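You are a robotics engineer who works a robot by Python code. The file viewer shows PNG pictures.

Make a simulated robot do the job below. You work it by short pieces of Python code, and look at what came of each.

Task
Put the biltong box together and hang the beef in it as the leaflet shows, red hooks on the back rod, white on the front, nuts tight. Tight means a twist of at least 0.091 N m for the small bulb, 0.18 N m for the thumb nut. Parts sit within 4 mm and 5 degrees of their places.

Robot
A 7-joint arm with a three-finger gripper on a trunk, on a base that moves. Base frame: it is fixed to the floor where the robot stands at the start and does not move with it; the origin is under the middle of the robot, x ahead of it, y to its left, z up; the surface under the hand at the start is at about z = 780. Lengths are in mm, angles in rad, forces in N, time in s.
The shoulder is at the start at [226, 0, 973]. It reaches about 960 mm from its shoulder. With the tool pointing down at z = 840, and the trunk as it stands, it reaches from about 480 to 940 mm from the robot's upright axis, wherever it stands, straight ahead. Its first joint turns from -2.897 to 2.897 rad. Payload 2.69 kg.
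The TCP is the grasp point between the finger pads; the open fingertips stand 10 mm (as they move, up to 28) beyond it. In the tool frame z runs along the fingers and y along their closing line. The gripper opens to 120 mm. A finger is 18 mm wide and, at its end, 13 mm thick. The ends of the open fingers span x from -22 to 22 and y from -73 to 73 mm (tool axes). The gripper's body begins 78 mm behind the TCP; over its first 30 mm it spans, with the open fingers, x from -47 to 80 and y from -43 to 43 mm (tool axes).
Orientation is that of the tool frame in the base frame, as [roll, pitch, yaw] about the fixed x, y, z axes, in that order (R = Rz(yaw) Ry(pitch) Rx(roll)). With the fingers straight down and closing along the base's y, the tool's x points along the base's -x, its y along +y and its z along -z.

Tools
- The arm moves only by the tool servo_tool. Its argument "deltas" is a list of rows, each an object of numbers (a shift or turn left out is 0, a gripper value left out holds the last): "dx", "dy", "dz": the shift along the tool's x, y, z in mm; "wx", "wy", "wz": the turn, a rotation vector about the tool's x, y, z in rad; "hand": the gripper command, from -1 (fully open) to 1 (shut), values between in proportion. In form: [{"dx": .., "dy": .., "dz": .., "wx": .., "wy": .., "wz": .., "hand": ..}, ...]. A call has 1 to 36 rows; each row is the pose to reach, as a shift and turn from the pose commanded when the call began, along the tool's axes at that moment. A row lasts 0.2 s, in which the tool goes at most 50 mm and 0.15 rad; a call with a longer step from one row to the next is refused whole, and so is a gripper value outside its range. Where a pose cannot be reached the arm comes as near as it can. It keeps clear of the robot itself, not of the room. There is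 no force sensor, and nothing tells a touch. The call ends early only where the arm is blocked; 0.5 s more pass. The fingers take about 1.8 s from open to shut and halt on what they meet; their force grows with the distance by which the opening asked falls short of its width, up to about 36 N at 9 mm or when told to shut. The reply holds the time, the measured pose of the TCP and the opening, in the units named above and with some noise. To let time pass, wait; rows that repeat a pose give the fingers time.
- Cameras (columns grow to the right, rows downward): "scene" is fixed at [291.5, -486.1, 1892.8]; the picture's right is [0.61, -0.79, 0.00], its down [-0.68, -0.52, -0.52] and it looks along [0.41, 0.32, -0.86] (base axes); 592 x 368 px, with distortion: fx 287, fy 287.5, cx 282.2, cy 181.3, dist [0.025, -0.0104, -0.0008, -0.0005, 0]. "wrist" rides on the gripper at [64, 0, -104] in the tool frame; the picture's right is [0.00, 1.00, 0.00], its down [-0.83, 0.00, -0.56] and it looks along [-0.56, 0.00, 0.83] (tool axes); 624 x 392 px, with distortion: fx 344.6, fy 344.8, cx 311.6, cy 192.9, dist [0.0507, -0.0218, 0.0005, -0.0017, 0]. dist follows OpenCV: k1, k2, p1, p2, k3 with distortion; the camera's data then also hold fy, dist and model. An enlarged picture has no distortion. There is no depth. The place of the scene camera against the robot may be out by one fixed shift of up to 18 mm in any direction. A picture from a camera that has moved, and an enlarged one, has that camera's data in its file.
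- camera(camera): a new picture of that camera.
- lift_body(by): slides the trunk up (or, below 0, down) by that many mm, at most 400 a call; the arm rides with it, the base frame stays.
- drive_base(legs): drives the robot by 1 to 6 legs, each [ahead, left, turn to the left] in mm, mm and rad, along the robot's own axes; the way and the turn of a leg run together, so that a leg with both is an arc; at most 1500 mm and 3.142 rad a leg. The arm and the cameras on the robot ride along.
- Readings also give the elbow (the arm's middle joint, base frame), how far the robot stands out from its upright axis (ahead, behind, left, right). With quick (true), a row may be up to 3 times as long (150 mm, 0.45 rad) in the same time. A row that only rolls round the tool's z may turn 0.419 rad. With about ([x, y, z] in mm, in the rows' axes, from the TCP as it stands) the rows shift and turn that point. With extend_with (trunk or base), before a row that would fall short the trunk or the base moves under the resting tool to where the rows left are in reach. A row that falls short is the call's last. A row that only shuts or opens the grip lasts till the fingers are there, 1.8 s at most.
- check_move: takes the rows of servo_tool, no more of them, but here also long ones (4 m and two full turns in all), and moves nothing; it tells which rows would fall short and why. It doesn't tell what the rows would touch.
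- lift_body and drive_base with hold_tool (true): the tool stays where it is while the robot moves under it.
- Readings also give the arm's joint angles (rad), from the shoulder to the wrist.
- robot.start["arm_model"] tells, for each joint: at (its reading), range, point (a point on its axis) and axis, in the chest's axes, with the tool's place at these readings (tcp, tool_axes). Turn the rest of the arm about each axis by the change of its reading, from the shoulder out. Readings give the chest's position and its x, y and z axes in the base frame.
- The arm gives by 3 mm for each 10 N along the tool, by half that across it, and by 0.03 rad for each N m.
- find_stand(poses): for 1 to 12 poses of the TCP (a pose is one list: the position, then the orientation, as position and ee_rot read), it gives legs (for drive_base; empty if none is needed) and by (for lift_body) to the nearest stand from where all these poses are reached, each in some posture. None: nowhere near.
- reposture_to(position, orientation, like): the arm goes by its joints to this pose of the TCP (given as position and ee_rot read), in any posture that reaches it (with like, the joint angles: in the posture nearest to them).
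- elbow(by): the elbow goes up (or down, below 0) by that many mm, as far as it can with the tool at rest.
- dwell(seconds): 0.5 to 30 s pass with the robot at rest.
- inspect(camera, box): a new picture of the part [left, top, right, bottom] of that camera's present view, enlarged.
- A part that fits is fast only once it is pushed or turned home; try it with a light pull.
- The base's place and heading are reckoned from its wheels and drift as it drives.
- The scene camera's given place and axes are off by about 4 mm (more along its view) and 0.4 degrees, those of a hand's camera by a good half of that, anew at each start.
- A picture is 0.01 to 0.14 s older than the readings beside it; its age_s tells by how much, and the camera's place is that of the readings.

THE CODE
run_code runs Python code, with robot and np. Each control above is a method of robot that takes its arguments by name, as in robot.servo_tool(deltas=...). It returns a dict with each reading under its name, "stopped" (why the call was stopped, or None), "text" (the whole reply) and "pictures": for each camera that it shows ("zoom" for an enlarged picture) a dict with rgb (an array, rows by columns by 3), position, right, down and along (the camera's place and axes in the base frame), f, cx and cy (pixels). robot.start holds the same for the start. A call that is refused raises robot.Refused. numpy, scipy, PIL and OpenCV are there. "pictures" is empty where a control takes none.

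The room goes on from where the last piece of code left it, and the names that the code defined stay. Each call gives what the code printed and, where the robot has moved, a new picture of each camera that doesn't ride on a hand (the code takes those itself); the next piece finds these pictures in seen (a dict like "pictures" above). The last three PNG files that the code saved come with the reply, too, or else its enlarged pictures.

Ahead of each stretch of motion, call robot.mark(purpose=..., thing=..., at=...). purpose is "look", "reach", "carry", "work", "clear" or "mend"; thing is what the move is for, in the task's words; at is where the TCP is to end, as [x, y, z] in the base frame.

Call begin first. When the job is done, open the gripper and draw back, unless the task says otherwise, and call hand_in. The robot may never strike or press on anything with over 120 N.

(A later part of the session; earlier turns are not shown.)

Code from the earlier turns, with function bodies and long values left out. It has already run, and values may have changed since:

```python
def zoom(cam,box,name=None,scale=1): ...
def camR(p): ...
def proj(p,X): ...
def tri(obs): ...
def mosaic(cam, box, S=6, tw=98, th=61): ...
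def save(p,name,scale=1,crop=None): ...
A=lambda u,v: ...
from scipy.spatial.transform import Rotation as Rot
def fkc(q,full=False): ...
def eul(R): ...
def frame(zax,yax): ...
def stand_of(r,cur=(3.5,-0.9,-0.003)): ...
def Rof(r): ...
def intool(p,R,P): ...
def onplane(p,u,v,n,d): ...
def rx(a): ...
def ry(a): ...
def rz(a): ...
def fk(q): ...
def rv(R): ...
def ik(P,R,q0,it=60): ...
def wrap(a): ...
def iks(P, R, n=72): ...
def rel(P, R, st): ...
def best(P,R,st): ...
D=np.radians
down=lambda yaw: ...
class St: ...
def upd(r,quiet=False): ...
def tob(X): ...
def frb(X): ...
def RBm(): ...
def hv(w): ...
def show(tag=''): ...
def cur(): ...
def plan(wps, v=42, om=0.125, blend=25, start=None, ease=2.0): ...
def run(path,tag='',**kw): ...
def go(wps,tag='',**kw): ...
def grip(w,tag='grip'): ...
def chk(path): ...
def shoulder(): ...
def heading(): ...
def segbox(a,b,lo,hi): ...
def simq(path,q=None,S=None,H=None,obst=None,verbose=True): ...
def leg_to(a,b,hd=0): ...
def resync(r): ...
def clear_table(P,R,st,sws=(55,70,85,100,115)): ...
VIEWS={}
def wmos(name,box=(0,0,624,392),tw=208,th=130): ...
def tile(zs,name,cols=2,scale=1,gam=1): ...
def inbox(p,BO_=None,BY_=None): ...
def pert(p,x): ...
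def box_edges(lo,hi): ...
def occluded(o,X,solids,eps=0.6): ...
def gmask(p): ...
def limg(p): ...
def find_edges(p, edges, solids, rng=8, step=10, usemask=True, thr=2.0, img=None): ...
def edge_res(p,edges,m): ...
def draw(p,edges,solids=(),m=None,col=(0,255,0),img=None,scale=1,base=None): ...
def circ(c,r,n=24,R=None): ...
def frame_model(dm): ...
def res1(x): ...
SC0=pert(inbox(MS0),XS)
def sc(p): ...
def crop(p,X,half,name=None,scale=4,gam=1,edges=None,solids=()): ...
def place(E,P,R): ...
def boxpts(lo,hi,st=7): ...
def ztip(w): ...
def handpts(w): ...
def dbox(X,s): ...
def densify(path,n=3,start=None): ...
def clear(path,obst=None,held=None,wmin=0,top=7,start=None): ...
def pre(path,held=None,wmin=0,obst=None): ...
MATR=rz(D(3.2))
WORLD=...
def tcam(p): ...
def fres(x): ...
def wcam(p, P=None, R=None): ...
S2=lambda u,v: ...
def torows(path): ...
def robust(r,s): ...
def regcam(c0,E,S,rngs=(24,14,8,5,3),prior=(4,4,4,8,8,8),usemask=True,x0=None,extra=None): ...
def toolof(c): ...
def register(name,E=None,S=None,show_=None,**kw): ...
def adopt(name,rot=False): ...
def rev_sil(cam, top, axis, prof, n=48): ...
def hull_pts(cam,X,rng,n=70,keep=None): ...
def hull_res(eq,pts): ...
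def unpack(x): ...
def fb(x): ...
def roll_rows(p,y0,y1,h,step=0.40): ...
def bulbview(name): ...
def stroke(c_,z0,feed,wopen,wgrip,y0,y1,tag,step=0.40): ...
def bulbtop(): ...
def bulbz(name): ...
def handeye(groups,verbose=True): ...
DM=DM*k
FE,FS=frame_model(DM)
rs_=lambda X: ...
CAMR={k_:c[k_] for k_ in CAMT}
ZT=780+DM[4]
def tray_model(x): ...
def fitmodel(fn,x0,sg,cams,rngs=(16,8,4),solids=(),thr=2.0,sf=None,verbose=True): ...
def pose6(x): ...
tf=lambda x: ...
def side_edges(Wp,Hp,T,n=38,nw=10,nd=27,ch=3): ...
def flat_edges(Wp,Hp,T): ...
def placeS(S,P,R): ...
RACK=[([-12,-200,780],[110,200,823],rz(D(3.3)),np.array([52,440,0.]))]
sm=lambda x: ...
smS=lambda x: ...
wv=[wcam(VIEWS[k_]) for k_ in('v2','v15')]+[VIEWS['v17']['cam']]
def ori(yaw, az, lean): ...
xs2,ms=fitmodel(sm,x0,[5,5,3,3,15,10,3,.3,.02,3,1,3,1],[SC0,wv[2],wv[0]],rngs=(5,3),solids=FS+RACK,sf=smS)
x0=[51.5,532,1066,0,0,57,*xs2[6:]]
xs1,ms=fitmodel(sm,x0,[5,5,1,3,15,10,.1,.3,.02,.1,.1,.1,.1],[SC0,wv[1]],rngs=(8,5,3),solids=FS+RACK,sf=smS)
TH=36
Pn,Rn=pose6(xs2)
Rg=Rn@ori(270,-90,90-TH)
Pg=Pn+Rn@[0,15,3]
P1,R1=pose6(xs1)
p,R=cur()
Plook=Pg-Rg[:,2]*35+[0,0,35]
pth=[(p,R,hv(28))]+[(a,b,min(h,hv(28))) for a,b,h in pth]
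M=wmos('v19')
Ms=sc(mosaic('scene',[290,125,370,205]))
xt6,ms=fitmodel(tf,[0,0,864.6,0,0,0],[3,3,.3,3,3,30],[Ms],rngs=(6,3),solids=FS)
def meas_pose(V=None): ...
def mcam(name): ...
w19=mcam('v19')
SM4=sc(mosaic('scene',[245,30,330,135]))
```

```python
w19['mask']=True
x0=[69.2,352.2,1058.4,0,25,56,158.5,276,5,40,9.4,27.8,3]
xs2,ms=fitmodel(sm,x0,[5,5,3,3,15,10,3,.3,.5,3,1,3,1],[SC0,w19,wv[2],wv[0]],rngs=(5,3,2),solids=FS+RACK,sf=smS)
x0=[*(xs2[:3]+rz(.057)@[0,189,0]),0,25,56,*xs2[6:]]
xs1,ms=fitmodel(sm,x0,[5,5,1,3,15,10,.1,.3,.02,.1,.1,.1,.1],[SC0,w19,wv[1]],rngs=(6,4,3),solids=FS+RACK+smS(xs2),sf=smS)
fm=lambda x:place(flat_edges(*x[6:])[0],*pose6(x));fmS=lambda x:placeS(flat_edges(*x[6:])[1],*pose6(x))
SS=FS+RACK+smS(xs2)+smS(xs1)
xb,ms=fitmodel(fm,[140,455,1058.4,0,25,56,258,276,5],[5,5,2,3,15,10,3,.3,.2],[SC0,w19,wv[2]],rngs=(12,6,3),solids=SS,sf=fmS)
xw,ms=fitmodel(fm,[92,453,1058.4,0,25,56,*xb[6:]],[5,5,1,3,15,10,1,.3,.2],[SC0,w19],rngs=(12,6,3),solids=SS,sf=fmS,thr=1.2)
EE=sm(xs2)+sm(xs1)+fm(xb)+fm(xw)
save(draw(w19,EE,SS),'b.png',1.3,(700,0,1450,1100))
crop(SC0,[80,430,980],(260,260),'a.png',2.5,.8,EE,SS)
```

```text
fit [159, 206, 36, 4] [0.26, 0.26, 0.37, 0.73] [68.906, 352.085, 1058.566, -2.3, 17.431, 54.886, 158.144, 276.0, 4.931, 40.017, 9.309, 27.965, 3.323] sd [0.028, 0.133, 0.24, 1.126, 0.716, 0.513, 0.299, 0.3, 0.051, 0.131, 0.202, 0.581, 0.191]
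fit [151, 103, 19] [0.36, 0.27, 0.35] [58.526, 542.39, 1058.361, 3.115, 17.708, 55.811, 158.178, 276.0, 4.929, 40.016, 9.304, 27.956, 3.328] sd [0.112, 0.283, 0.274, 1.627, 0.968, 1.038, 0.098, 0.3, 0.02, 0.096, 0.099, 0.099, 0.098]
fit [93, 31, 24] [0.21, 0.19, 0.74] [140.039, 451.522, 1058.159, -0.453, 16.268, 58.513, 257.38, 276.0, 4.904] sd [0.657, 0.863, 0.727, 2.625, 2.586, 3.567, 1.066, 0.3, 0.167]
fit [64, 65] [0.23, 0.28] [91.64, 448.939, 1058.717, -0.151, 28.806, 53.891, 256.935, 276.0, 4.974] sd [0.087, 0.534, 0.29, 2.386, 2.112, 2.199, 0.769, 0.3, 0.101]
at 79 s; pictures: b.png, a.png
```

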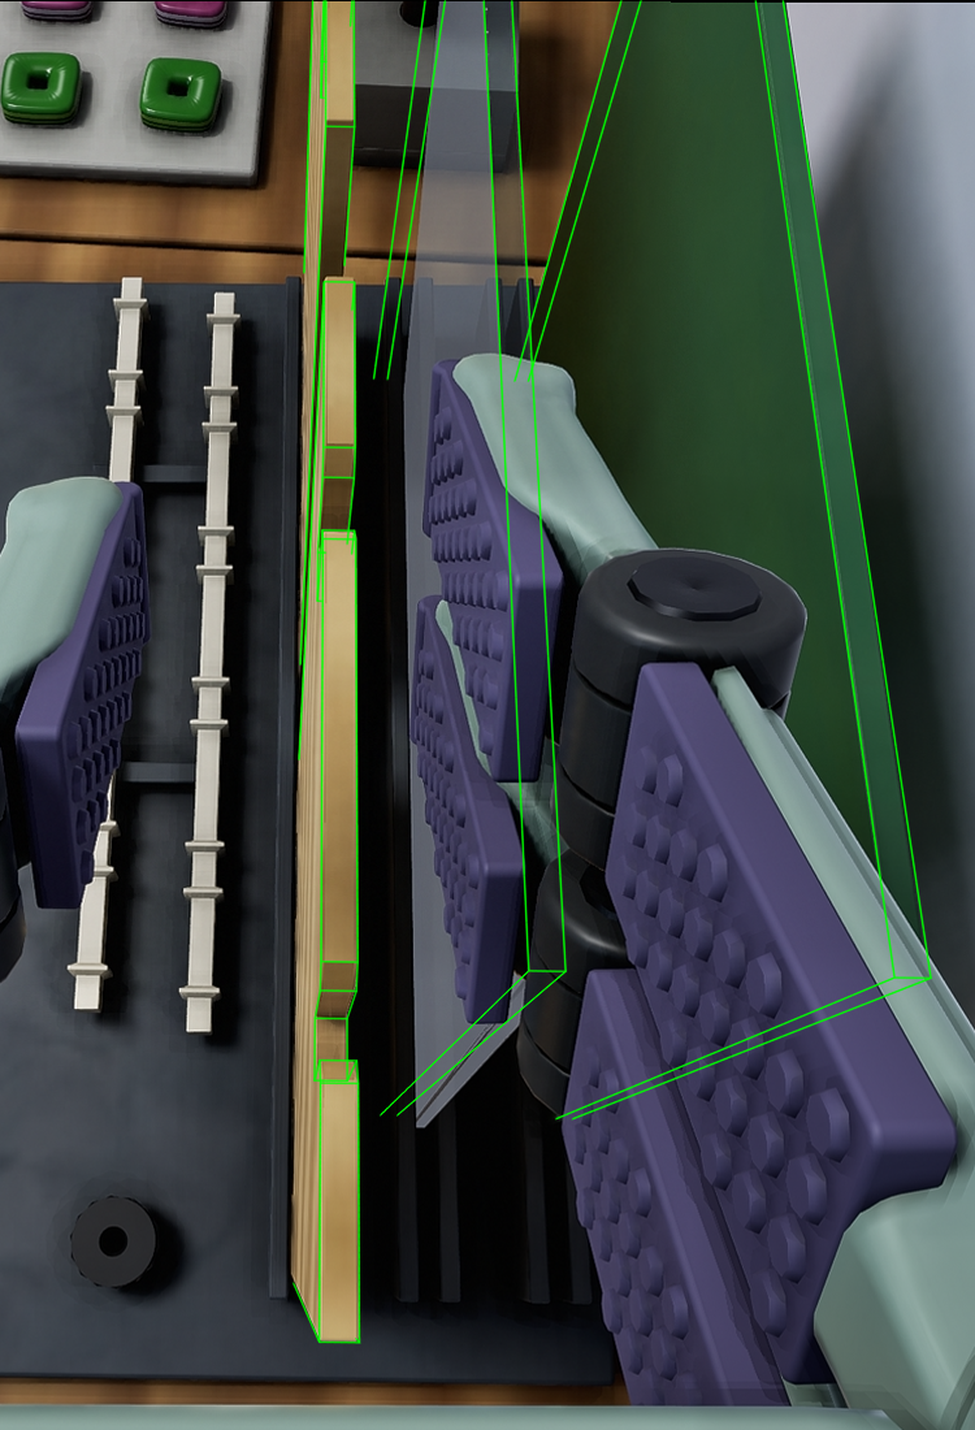

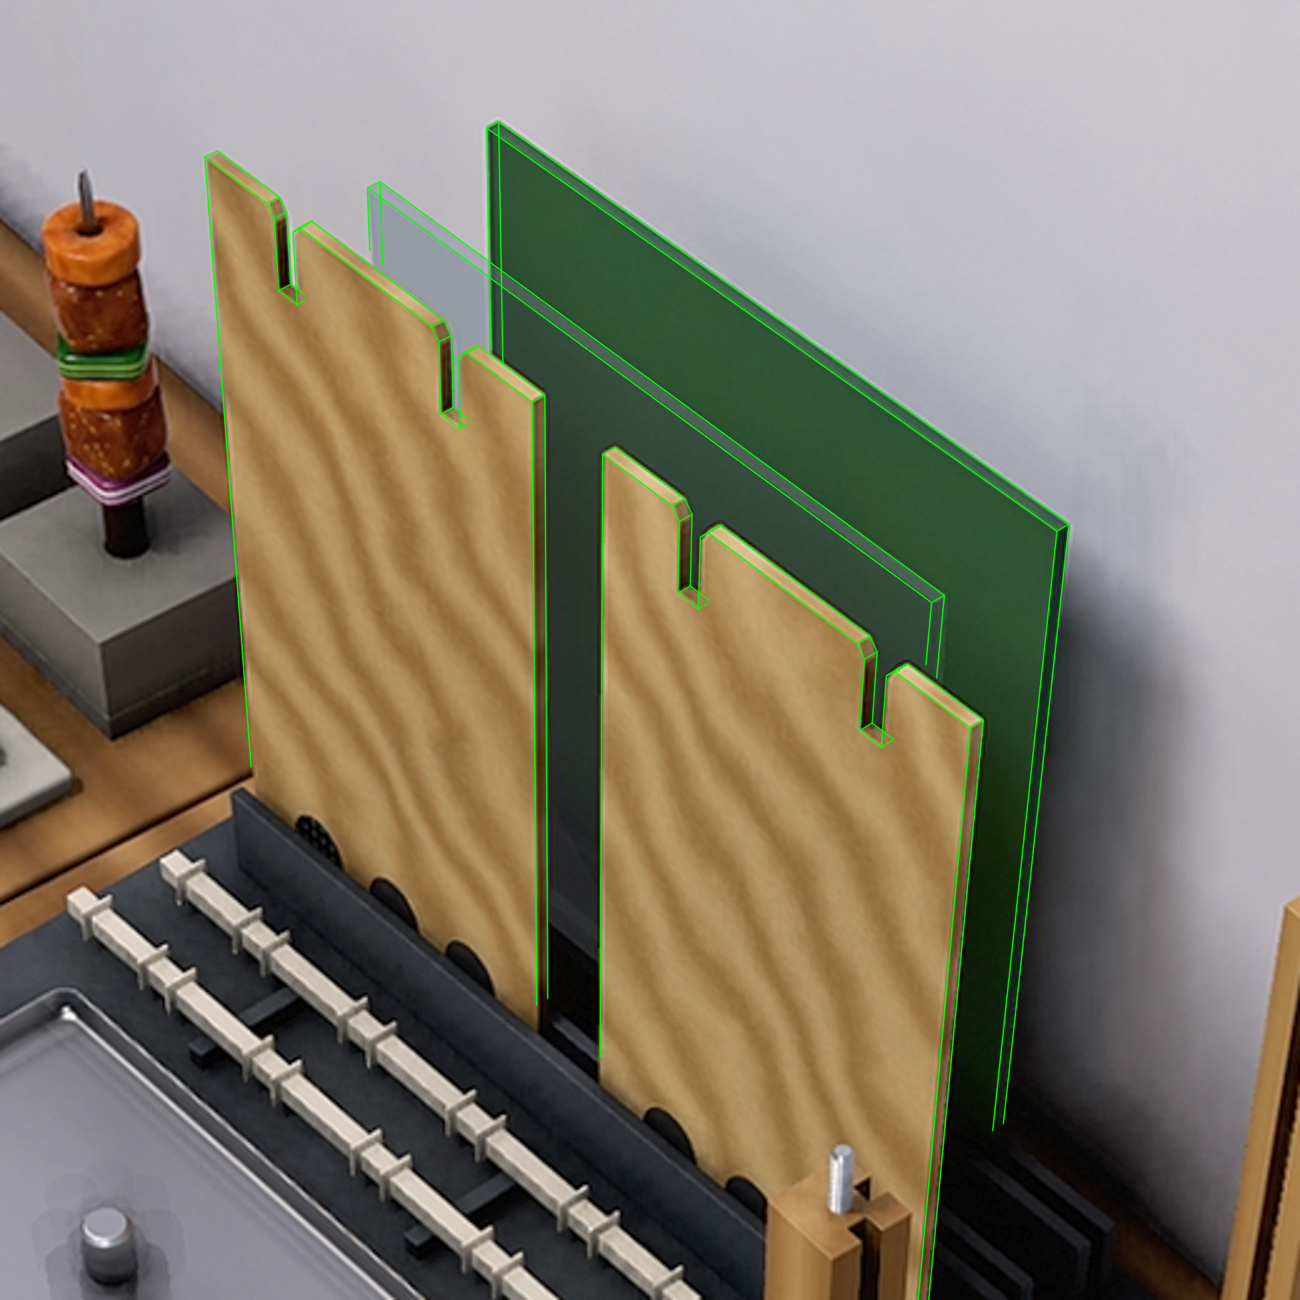

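```python
xw[4]=-17
def setpanel(nm,x): P_,R_=pose6(x);WORLD[nm]=([-2.5,-x[6]/2,-x[7]],[2.5,x[6]/2,0],R_,P_)
for nm,x_ in (('side2',xs2),('side1',xs1),('back',xb),('window',xw)): setpanel(nm,x_)
Pn,Rn=pose6(xs2);Rg=Rn@ori(270,-90,90-TH);Pg=Pn+Rn@[-0.6,12,5]
robot.mark(purpose='reach',thing='side panel',at=[float(v) for v in frb(Pg)])
pth=plan([(Pg+Rn@[0,-6,34],Rg,12)],v=20,ease=1);pth=[(a,b,hv(12)) for a,b,h in pth]
pth+=plan([(Pg,Rg,12)],v=14,start=pth[-1][:2],ease=1);pth=[(a,b,hv(12)) for a,b,h in pth]
r=pre(pth)
if 'every row' in r['text']:
    run(pth,'at side2');M=wmos('v20');w20=mcam('v20')
    x_,ms=fitmodel(sm,xs2,[3,3,3,5,5,10,.01,.01,.01,.01,.01,.01,.01],[w20],rngs=(12,6,3),sf=smS)
    save(draw(w20,sm(x_),smS(x_),m=ms[0]),'a.png',1,(500,0,1400,1170))
    Pm,Rm=meas_pose(M);print('panel in tool',Rm.T@(x_[:3]-Pm),rv(Rm.T@pose6(x_)[1]@ori(270,-90,90-TH))*1000)
```

```text
sim: rows 7 maxerr 0.0 0.000 forearm axis clear 58 FL row 6 margins [2.12, 0.23, 0.87, 0.34, 0.61, 0.37, 1.68] q [-0.74, 1.86, 1.69, 0.53, 2.25, 1.57, -1.32] E [-258.   71. 1128.]
clear: ['knuck/window -0.0@6', 'fing/side2 2.9@6', 'knuck/side2 4.9@6', 'fing/window 7.0@5', 'body/side2 17.8@6', 'body/window 44.2@6', 'knuck/back 46.1@6']
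check: every row is in reach
at side2 t=81.0 tcp(box) [  67.6  363.8 1062.7] err [-0.2 -0.2 -0.9] rerr(mrad) [ 4.6 -1.1 -3. ] w=12.2 q=[-0.75, 1.86, 1.7, 0.56, 2.25, 1.58, -1.34] E [-259.   75. 1129.] chestz 1036 stop=None
fit [237] [0.32] [68.868, 352.208, 1058.484, 0.96, 22.921, 55.387, 158.144, 276.0, 4.929, 40.016, 9.309, 27.965, 3.322] sd [0.017, 0.061, 0.194, 3.007, 1.596, 0.487, 0.01, 0.01, 0.01, 0.01, 0.01, 0.01, 0.01]
panel in tool [-10.7   0.3  -7. ] [ 6.6 -0.6  4.3]
at 81 s; pictures: scene, a.png
```

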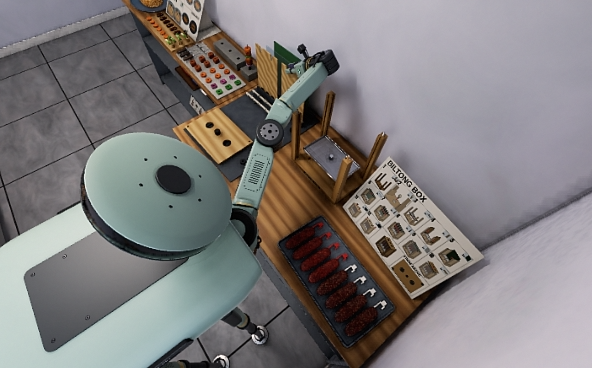

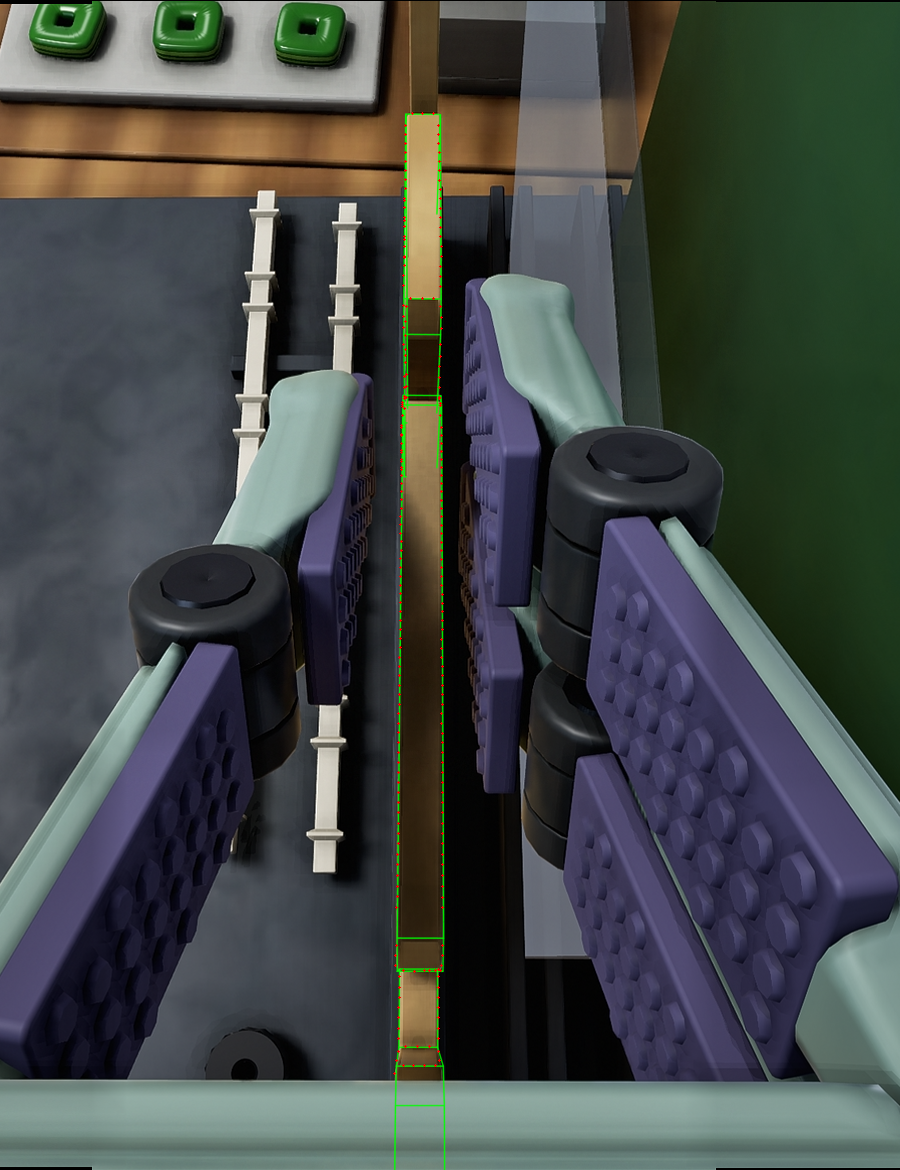

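```python
p,R=cur();p=p+Rn@[0.4,0,0]
run([(p,R,hv(6)),(p,R,1.0),(p,R,1.0)],'shut')
M=wmos('v21',(208,0,416,392));t21=tcam(M)
def tool_panel_x(P,R,x): Pn_,Rn_=pose6(x);return np.r_[R.T@(Pn_-P),rv(R.T@Rn_)*1000]
RGP=ori(270,-90,90-TH)  # tool orientation in panel frame (nominal)
def held_pose(x): return np.array(x[:3]),RGP.T@Rot.from_rotvec(np.array(x[3:6])/1000).as_matrix()
SD=xs2[6:].copy()
hm=lambda x:place(side_edges(*SD)[0],*held_pose(x));hmS=lambda x:placeS(side_edges(*SD)[1],*held_pose(x))
xhld,ms=fitmodel(hm,[-10.7,0,-7,0,0,0],[2,1,2,6,4,6],[t21],rngs=(8,4,3),sf=hmS)
def Rside(psi,tilt=0): return rz(D(psi-90))@ry(tilt)@RGP
heldS=boxpts([-2.5,-79,-276],[2.5,79,0],10)@held_pose(xhld)[1].T+held_pose(xhld)[0]
W2={k_:v for k_,v in WORLD.items() if k_!='side2'};W2['rack']=([-10,-200,780],[-3.4,200,823],rz(.056),np.array([59.2,447,0.]))
wps=[(p+Rn@[0,-8,30],R),(p+Rn@[0,-27,58],R),([0,285,1190],Rside(88)),([-10,170,1310],Rside(65)),([0,20,1375],Rside(25)),([8,-110,1378],Rside(2)),([9,-137,1373],Rside(0))]
pth=plan(wps,blend=24,v=36,om=0.11)
r=pre(pth,held=heldS,wmin=5,obst=W2)
```

```text
shut t=82.4 tcp(box) [  67.6  363.8 1062.6] err [-0.5 -0.2 -1. ] rerr(mrad) [ 2.7 -4.1 -2.1] w=5.0 q=[-0.75, 1.86, 1.7, 0.56, 2.25, 1.58, -1.34] E [-259.   75. 1129.] chestz 1036 stop=None
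fit [150] [0.35] [-10.785, -0.374, -7.117, 0.878, 4.296, 0.272] sd [0.189, 0.022, 0.11, 3.136, 2.03, 0.567]
sim: rows 23 maxerr 0.0 0.000 forearm axis clear 64 FL row 0 margins [1.77, 0.0, 0.87, 0.4, 0.62, 0.11, 1.61] q [-0.84, 2.14, 0.77, 1.39, 1.74, 1.69, -0.68] E [-326.   63. 1247.]
clear: ['held/rack -1.3@0', 'held/table 2.8@0', 'knuck/window 3.1@0', 'held/studB 7.9@22', 'fing/window 10.1@0', 'held/FR 12.0@22', 'held/BR 12.1@22']
check: every row is in reach
at 82 s; pictures: scene, 557_zoom.png, 558_zoom.png, 559_zoom.png
```

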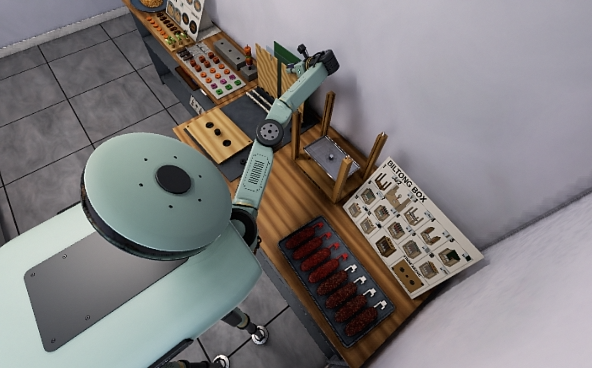

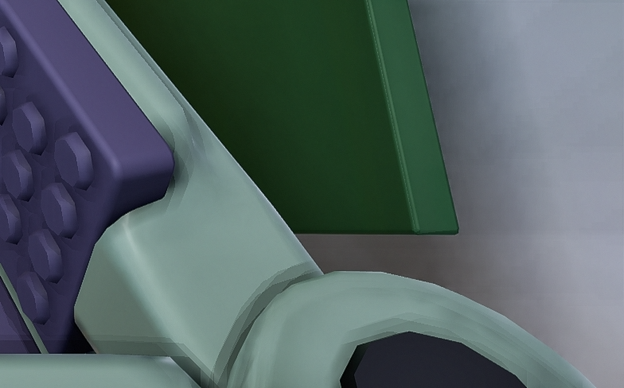

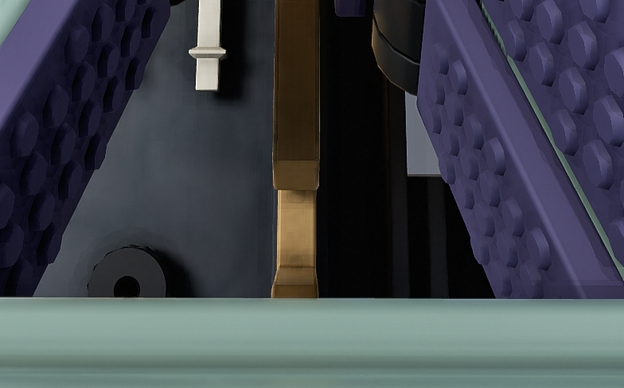

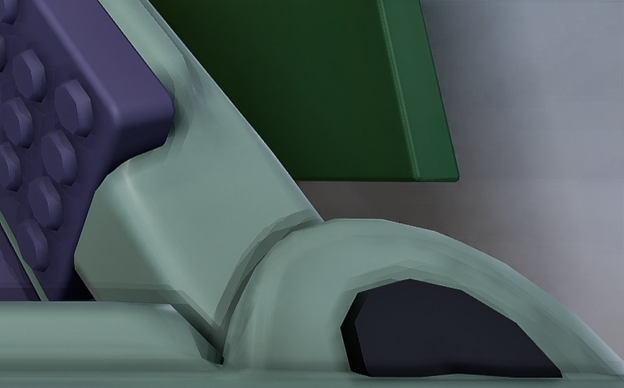

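```python
robot.mark(purpose='carry',thing='side panel',at=[float(v) for v in frb([12,-137,1080])])
run(pth,'above right grooves');del WORLD['side2']
M=wmos('v22');save(M,'a.png',.8)
Ms=sc(mosaic('scene',[325,85,425,180]));Ms['mask']=False;save(Ms,'b.png',1.5)
```

```text
above right grooves t=87.4 tcp(box) [   8.3 -138.3 1372.2] err [-0.7 -1.3 -0.8] rerr(mrad) [ 3.9 -2.5  0.7] w=5.0 q=[-0.84, 2.14, 0.77, 1.4, 1.74, 1.69, -0.69] E [-328.   63. 1249.] chestz 1036 stop=None
at 87 s; pictures: scene, a.png, b.png
```

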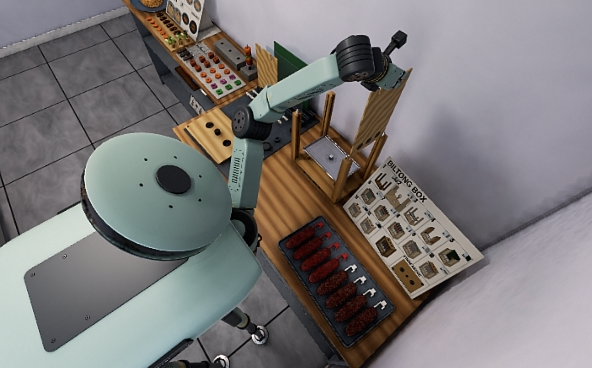

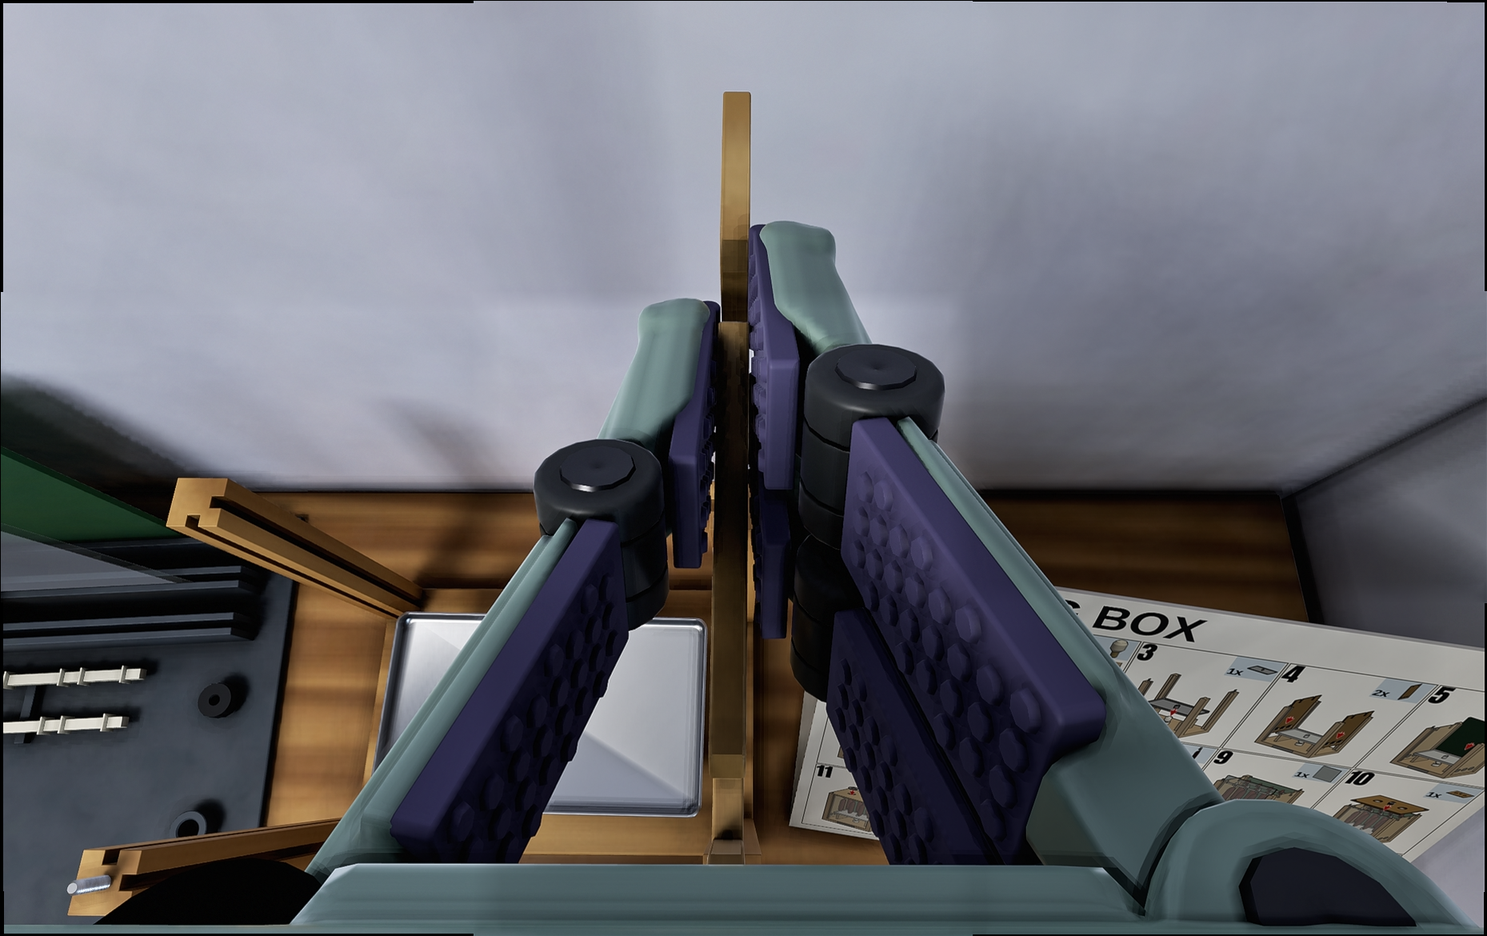

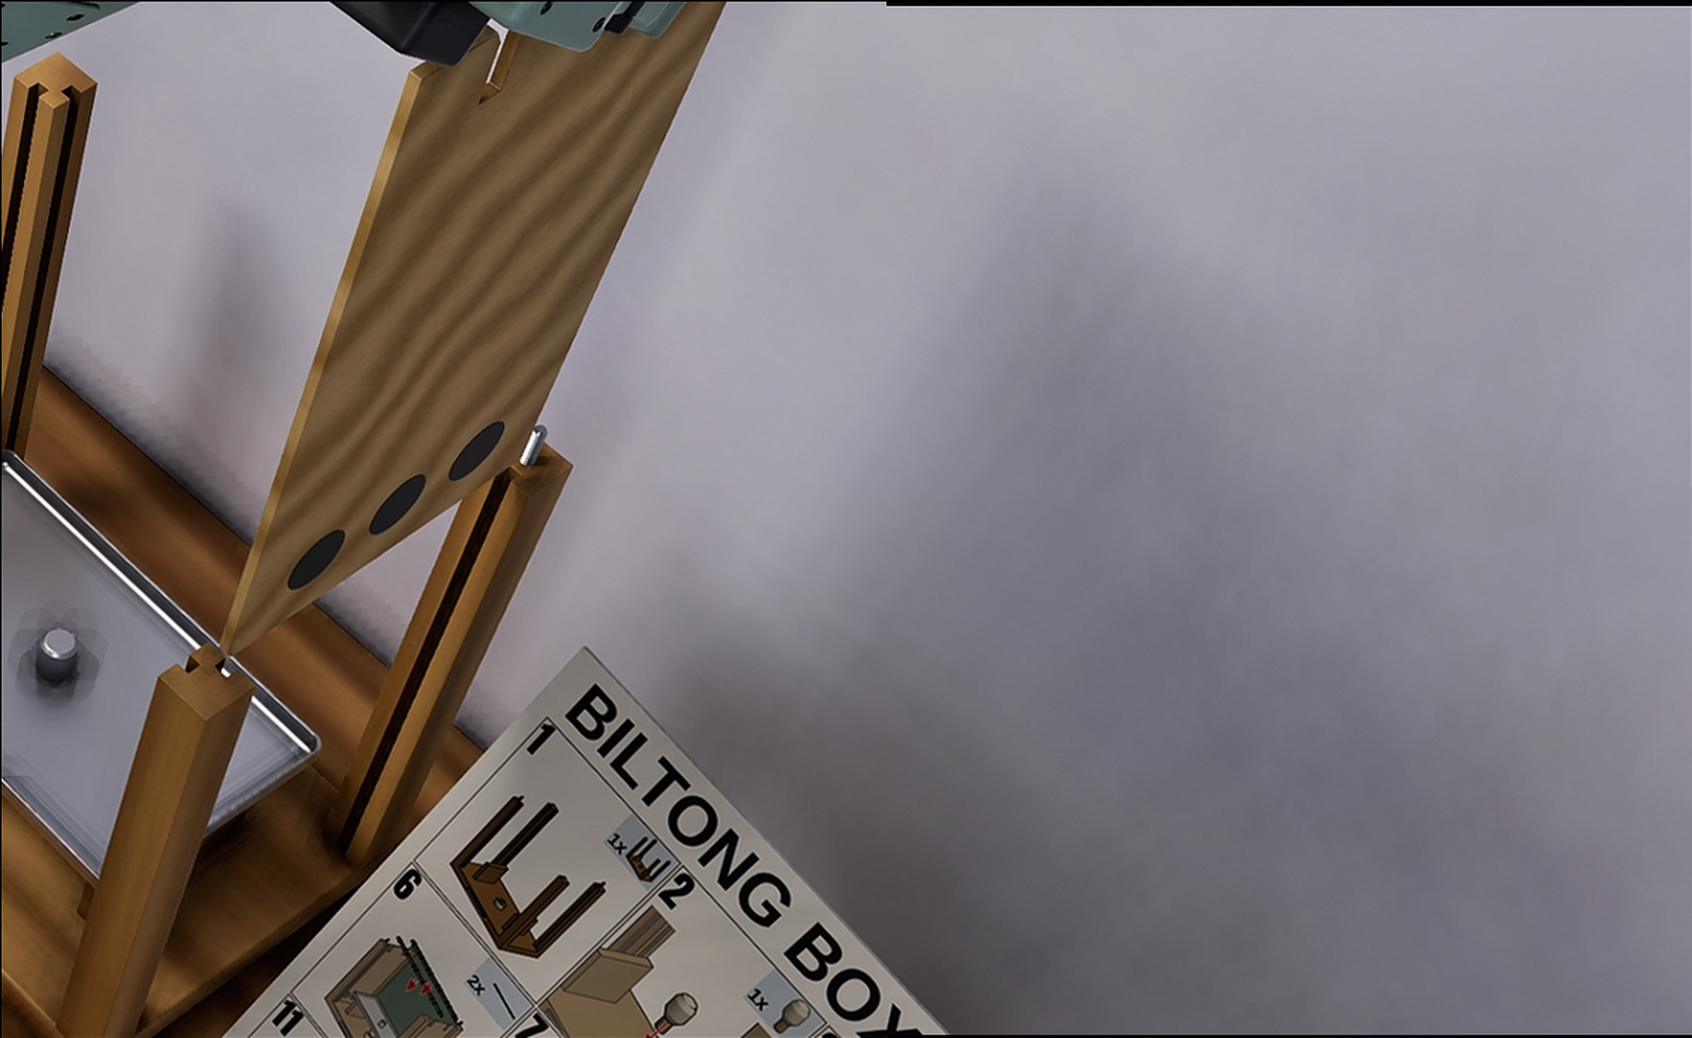

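```python
TS=[([-67,-114,864.6],[67,114,873])]
FE_top=[e for e in FE]
def held_world(P,R,x): hp,hR=held_pose(x);return P+R@hp,R@hR
def scene_reg(box,solids=(),name=None):
    Ms=sc(mosaic('scene',box));c,x,m=regcam(Ms,FE,FS+TS+list(solids),rngs=(4,3),prior=(.7,.7,.7,.7,.7,.7))
    # report as shift of the frame's top
    d=proj(c,[0,0,1000])[0]-proj(Ms,[0,0,1000])[0];print(' scene shift px',np.round(d,2));c['mask']=False;return c
def panel_fit(vname,box,edgefn,dims,xh,sgH=.01,extraS=(),x0=None):
    V=VIEWS[vname];Pm,Rm=meas_pose(V);Pp_,Rp_=held_world(Pm,Rm,xh);S_=placeS(edgefn(*dims)[1],Pp_,Rp_)
    c=register(vname,S=FS+TS+S_+list(extraS),x0=np.r_[wcam(V,Pm,Rm)['position']-wcam(V)['position'],rv(Rm@(RBm().T@V['cR']).T)*1000],rngs=(8,5,3))
    Ms=scene_reg(box,S_+list(extraS));Pp_,Rp_=held_world(V['tP'],V['tR'],xh)
    def pz(x): return Pp_+x[:3],Rot.from_rotvec(np.array(x[3:6])/1000).as_matrix()@Rp_
    dd=lambda x:[dims[0],x[6],*dims[2:]]
    fn=lambda x:place(edgefn(*dd(x))[0],*pz(x));fS=lambda x:placeS(edgefn(*dd(x))[1],*pz(x))
    x,ms=fitmodel(fn,[0,0,0,0,0,0,dims[1]] if x0 is None else x0,[1,1,1,8,8,8,sgH],[c,Ms],rngs=(6,3,2),solids=FS+list(extraS),sf=fS)
    P_,R_=pz(x);cor=[P_+R_@[0,s*dims[0]/2,-x[6]] for s in(-1,1)]
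    print('top',np.round(P_,2).tolist(),'foot',np.round(cor,2).tolist())
    return P_,R_,x,Ms,fn(x),fS(x),ms
Pp_,Rp_,x_,Ms,E_,S_,ms=panel_fit('v22',[320,55,415,200],side_edges,SD,xhld,sgH=4)
tile([draw(crop(Ms,X,(60,45),scale=6),E_+FE,FS+S_) for X in ([-78,-137,1088],[78,-137,1088])],'a.png')
```

```text
reg n=460 med=0.14 in=0.97 x=[-1.1 -2.7  0.6  5.6 -1.4  2.4] sd=[0.5 0.6 0.3 1.  0.7 0.8]
 true tool [   8.1 -139.  1373.7] true-cmd [-0.9 -2.   0.7] [ 5.6 -1.4  2.4] true-meas [-0.2 -0.7  1.5] [1.7 1.1 1.7]
reg n=466 med=0.12 in=0.96 x=[ 0.  -0.4  0.2 -0.1  0.   0.5] sd=[0.5 0.5 0.5 0.5 0.5 0.4]
 scene shift px [ 0.1 -0.2]
fit [141, 209] [0.21, 0.38] [-0.034, 0.192, 0.374, -5.898, 4.724, -6.277, 276.688] sd [0.054, 0.019, 0.166, 1.206, 2.198, 0.442, 0.893]
top [-4.06, -138.42, 1369.47] foot [[-83.8, -137.04, 1092.98], [74.34, -137.61, 1092.59]]
at 87 s; pictures: a.png
```

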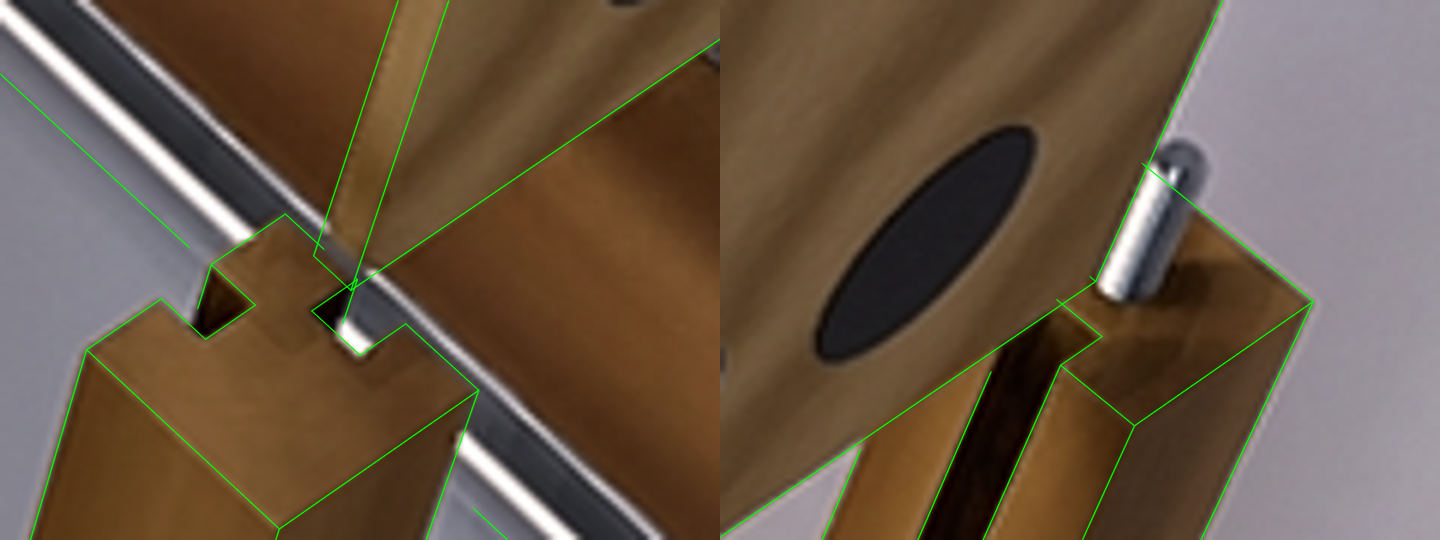

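```python
SD[1]=276.7
def retarget(Pp,Rp,Pd,Rd):
    p,R=cur();dR=Rd@Rp.T;return Pd+dR@(p-Pp),dR@R
Rd=rz(D(-90));GB=150-DM[2]/2
pt,Rt_=retarget(Pp_,Rp_,np.array([0,-GB,ZT+SD[1]+2.0]),Rd)
go([(pt+[0,0,5],Rt_),(pt,Rt_)],'2mm above',v=5,blend=2,ease=1)
M=wmos('v23')
Pp_,Rp_,x_,Ms,E_,S_,ms=panel_fit('v23',[320,55,415,200],side_edges,SD,xhld,sgH=1)
tile([draw(crop(Ms,X,(45,35),scale=8),E_+FE,FS+S_) for X in ([-78,-137,1082],[78,-137,1082])]+[crop(Ms,X,(45,35),scale=8) for X in ([-78,-137,1082],[78,-137,1082])],'a.png')
```

```text
2mm above t=88.4 tcp(box) [  12.5 -136.2 1362.8] err [-0.6 -0.6  0.1] rerr(mrad) [ 0.1  4.9 -0.6] w=5.0 q=[-0.84, 2.11, 0.77, 1.42, 1.75, 1.69, -0.7] E [-323.   69. 1237.] chestz 1037 stop=None
reg n=463 med=0.13 in=0.96 x=[-0.2 -1.2  1.3  1.1  5.1  0. ] sd=[0.5 0.6 0.3 0.9 0.7 1. ]
 true tool [  12.3 -136.8 1363.7] true-cmd [-0.8 -1.1  1. ] [1.1 5.1 0. ] true-meas [-0.2 -0.5  0.9] [1.1 0.2 0.7]
reg n=460 med=0.12 in=0.96 x=[-0.  -0.4  0.2 -0.1  0.   0.5] sd=[0.5 0.5 0.5 0.5 0.5 0.4]
 scene shift px [ 0.1 -0.3]
fit [139, 209] [0.23, 0.41] [-0.032, 0.195, 0.315, -5.841, 4.487, -6.32, 276.884] sd [0.053, 0.019, 0.151, 0.977, 1.869, 0.444, 0.646]
top [0.14, -136.25, 1359.52] foot [[-80.69, -137.26, 1083.14], [77.46, -137.64, 1082.14]]
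at 88 s; pictures: scene, a.png
```

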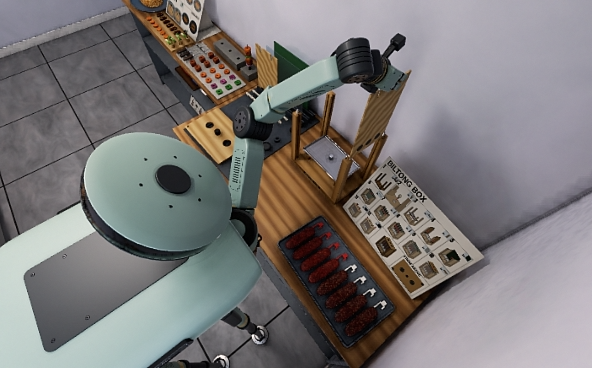

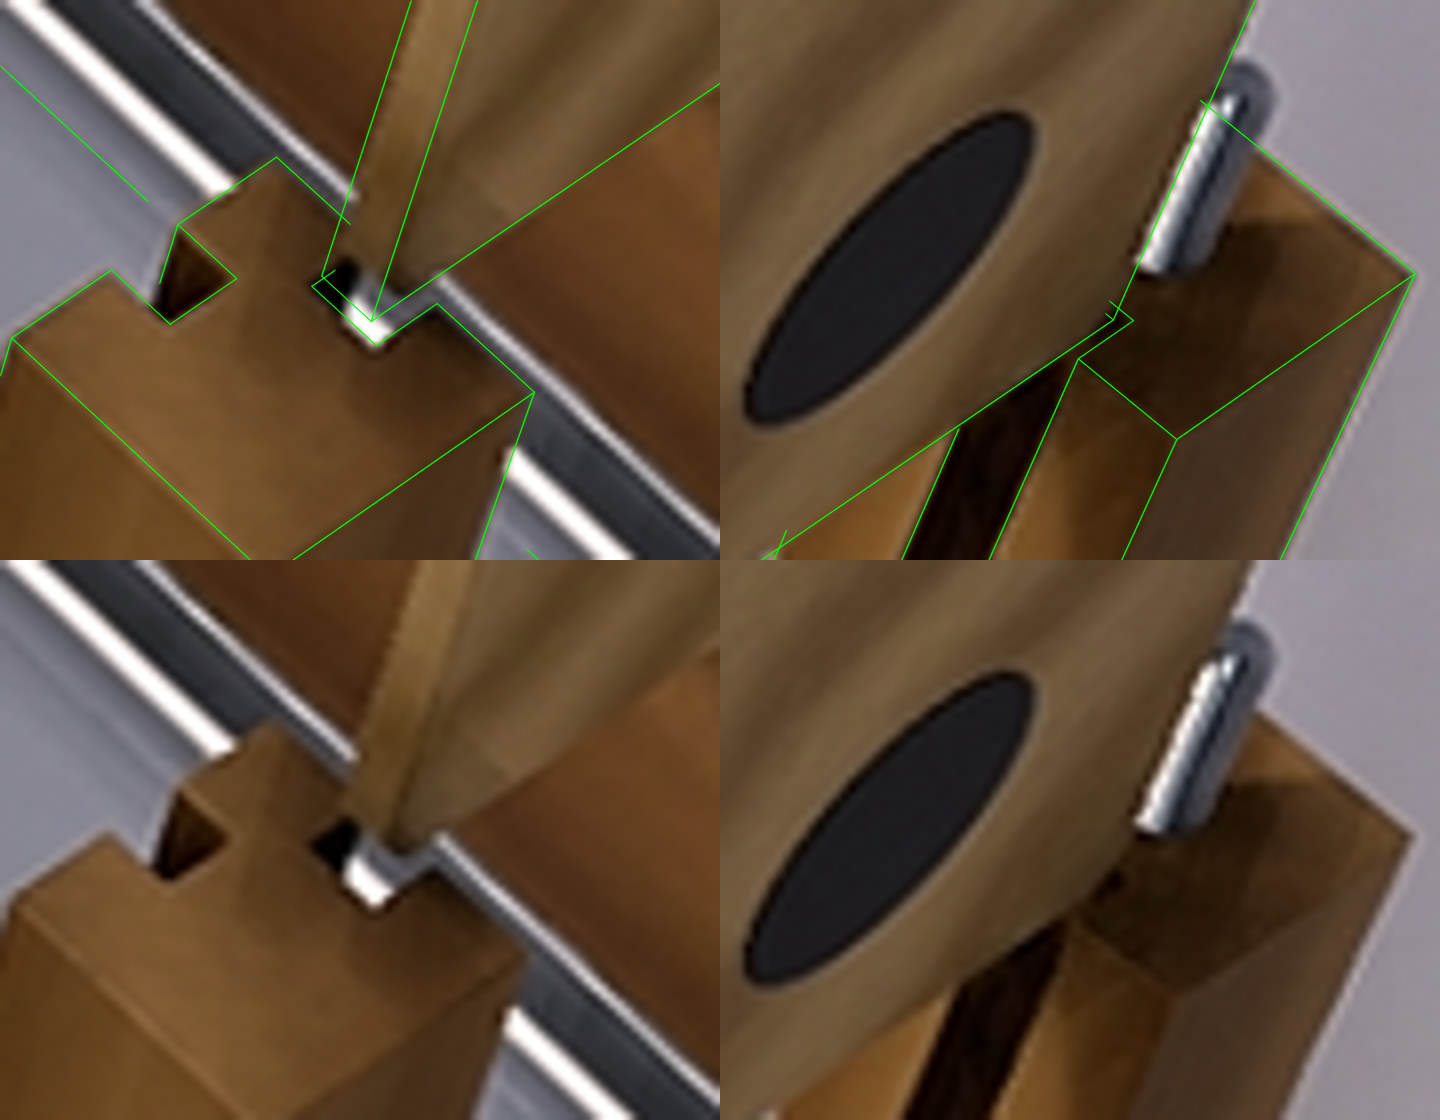

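```python
p,R=cur();p=p+[1.3,0.25,0]
go([(p+[0,0,-1],R),(p+[0,0,-9],R)],'entering',v=3,blend=1,ease=1)
M=wmos('v24')
Pp_,Rp_,x_,Ms,E_,S_,ms=panel_fit('v24',[320,55,415,200],side_edges,SD,xhld,sgH=.3)
tile([crop(Ms,X,(45,35),scale=8) for X in ([-78,-137,1082],[78,-137,1082])],'a.png')
```

```text
entering t=89.7 tcp(box) [  14.2 -136.3 1352.9] err [-0.1 -0.9 -0.8] rerr(mrad) [ 1.2  5.9 -0. ] w=5.0 q=[-0.84, 2.1, 0.77, 1.44, 1.76, 1.69, -0.71] E [-320.   70. 1233.] chestz 1037 stop=None
reg n=471 med=0.11 in=0.96 x=[ 1.  -1.7  1.1  2.1  7.  -0.1] sd=[0.5 0.5 0.3 0.9 0.7 1. ]
 true tool [  14.5 -136.9 1354.5] true-cmd [ 0.2 -1.5  0.8] [ 2.1  7.  -0.1] true-meas [ 0.3 -0.6  1.6] [ 0.8  1.1 -0.1]
reg n=449 med=0.12 in=0.96 x=[ 0.  -0.4  0.2 -0.1  0.1  0.5] sd=[0.5 0.5 0.5 0.5 0.5 0.4]
 scene shift px [ 0.1 -0.3]
fit [147, 213] [0.25, 0.34] [0.002, 0.2, 0.585, -6.351, 6.569, -6.592, 276.729] sd [0.051, 0.019, 0.162, 0.729, 1.579, 0.44, 0.285]
top [2.39, -136.37, 1350.56] foot [[-79.53, -137.22, 1074.66], [78.6, -137.68, 1073.03]]
at 90 s; pictures: scene, a.png
```

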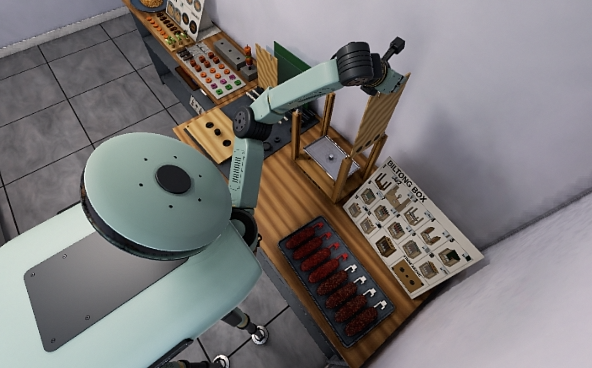

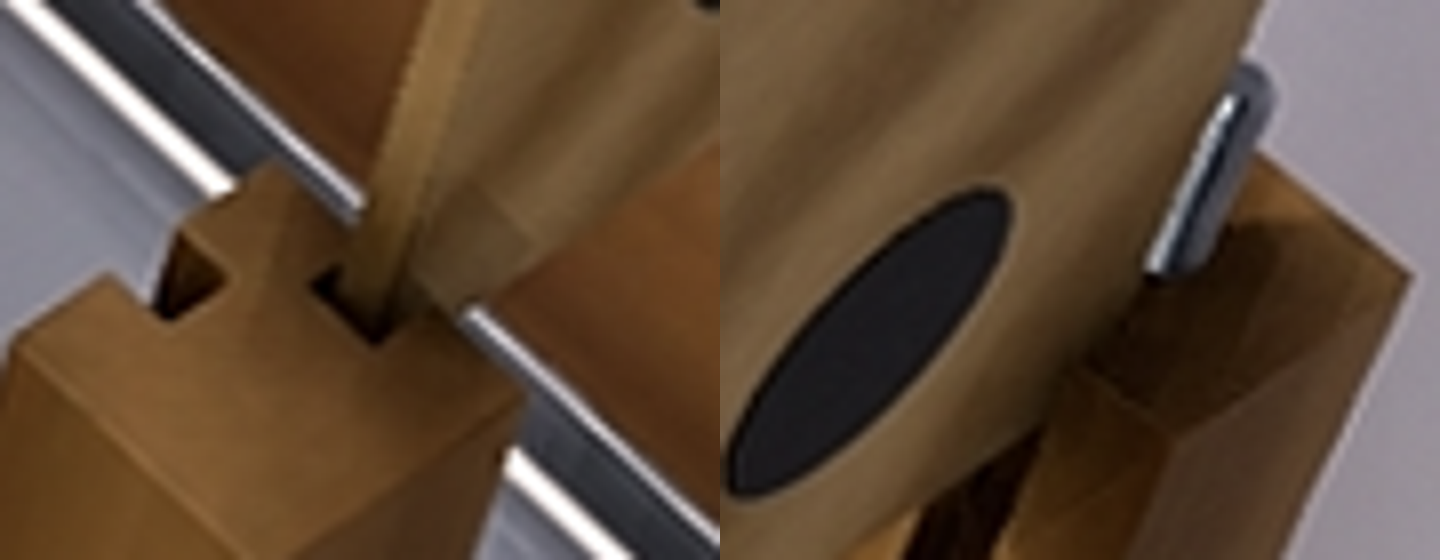

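```python
def tool_for(vname,Pp,Rp,Pd,Rd):
    V=VIEWS[vname];dR=Rd@Rp.T;return Pd+dR@(V['tP']-Pp),dR@V['tR']
ZB=780+DM[3];off=np.array([-0.2,-1.1,0.8])
pe,Re=tool_for('v24',Pp_,Rp_,np.array([0,-GB,ZB+SD[1]]),Rd);pe=pe-off;print(pe,rv(Re@cur()[1].T)*1000)
pth=plan([(pe+[0,0,230],Re),(pe+[0,0,10],Re)],v=26,blend=10)
pth+=plan([(pe+[0,0,-1.5],Re)],v=5,start=pth[-1][:2],ease=1)
r=pre(pth,wmin=5)
if 'every row' in r['text']:
    run(pth,'seated');M=wmos('v25')
    Pp_,Rp_,x_,Ms,E_,S_,ms=panel_fit('v25',[320,110,400,215],side_edges,SD,xhld,sgH=.3)
    save(Ms,'a.png',1.2)
```

```text
[  12.3 -136.5 1078.7] [ 6.  -3.3  2.7]
sim: rows 17 maxerr 0.0 0.000 forearm axis clear 151 FR row 16 margins [1.81, 0.08, 1.49, 0.41, 0.78, 0.33, 1.94] q [-1.05, 1.65, 1.07, 2.15, 2.08, 1.5, -1.06] E [-333.  158. 1075.]
clear: ['body/FR 8.1@16', 'knuck/FR 24.9@16', 'fing/BR 26.2@16', 'fing/studB 36.1@13', 'fing/FR 55.7@14', 'wrist/FR 62.1@16', 'knuck/BR 67.1@16']
check: every row is in reach
seated t=93.4 tcp(box) [  11.  -136.1 1081. ] err [-1.3  0.4  3.8] rerr(mrad) [-0.5 -4.8 -2.9] w=5.0 q=[-1.05, 1.65, 1.07, 2.15, 2.08, 1.5, -1.06] E [-330.  157. 1078.] chestz 1036 stop=None
reg n=331 med=0.15 in=0.95 x=[-0.5 -1.8  5.   2.4  0.1 -1.4] sd=[0.4 0.2 0.4 0.6 0.9 1.2]
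 true tool [  11.8 -138.2 1082.2] true-cmd [-0.5 -1.6  5. ] [ 2.4  0.1 -1.4] true-meas [ 0.8 -2.1  1.2] [2.9 4.9 1.6]
reg n=313 med=0.19 in=0.86 x=[-0.  -0.3  0.2 -0.2 -0.   0.5] sd=[0.6 0.5 0.6 0.5 0.5 0.5]
 scene shift px [ 0.  -0.2]
fit [158, 68] [0.33, 0.42] [0.023, 0.225, 0.541, -5.49, 11.998, -6.368, 276.702] sd [0.062, 0.02, 0.18, 1.066, 2.798, 0.502, 0.298]
top [-0.25, -137.61, 1078.09] foot [[-80.84, -136.62, 801.83], [77.31, -136.8, 800.96]]
at 93 s; pictures: scene, a.png
```

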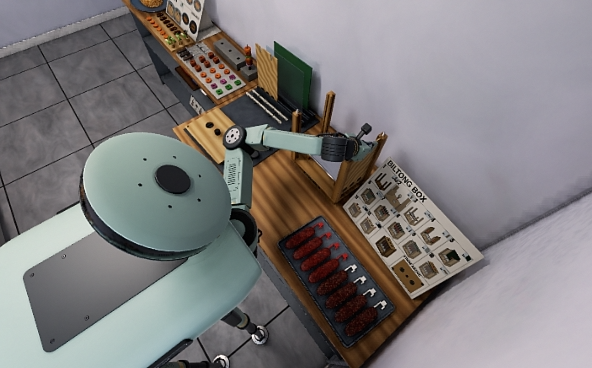

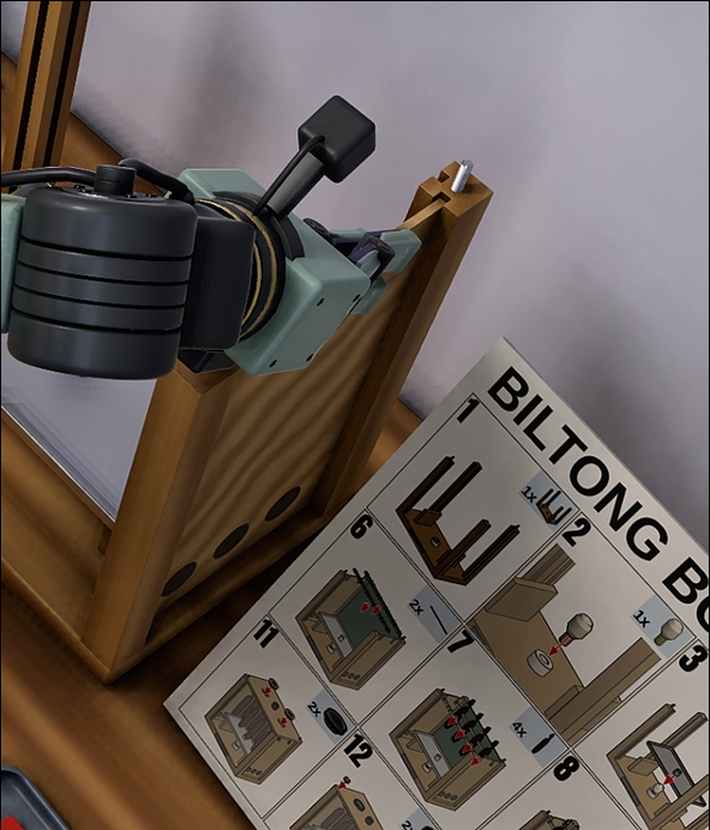

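```python
z=sc(zoom('scene',[335,165,365,200]));z['rgb']=(255*(z['rgb']/255.)**.6).astype(np.uint8)
ln=lambda zz:[([-74,-139.6,zz],[-40,-139.6,zz])]
im=draw(z,ln(798.7),scale=3);im=draw(z,[([0,-139.6,801.5],[74,-139.6,801.5])],scale=3,base=im,col=(255,0,0));save(im,'a.png')
c5=VIEWS['v5']['cam'];c17=VIEWS['v17']['cam']
for c_,X in ((c5,[-49.98,-84.5,799]),(c5,[-100,-124.3,799]),(c17,[-49.98,84.5,799])):
    pass
tile([draw(crop(c_,X,50,scale=6,gam=.55),[(np.array(X)+[0,0,d],np.array(X)+[1.5,1.5,d]) for d in (-2,0,2,4)]) for c_,X in ((c5,[-49.98,-84.5,798.7]),(c5,[-74.1,-124.3,798.7]),(c17,[-49.98,84.5,798.7]))],'b.png',3)
```

```text
at 93 s; pictures: a.png, b.png
```

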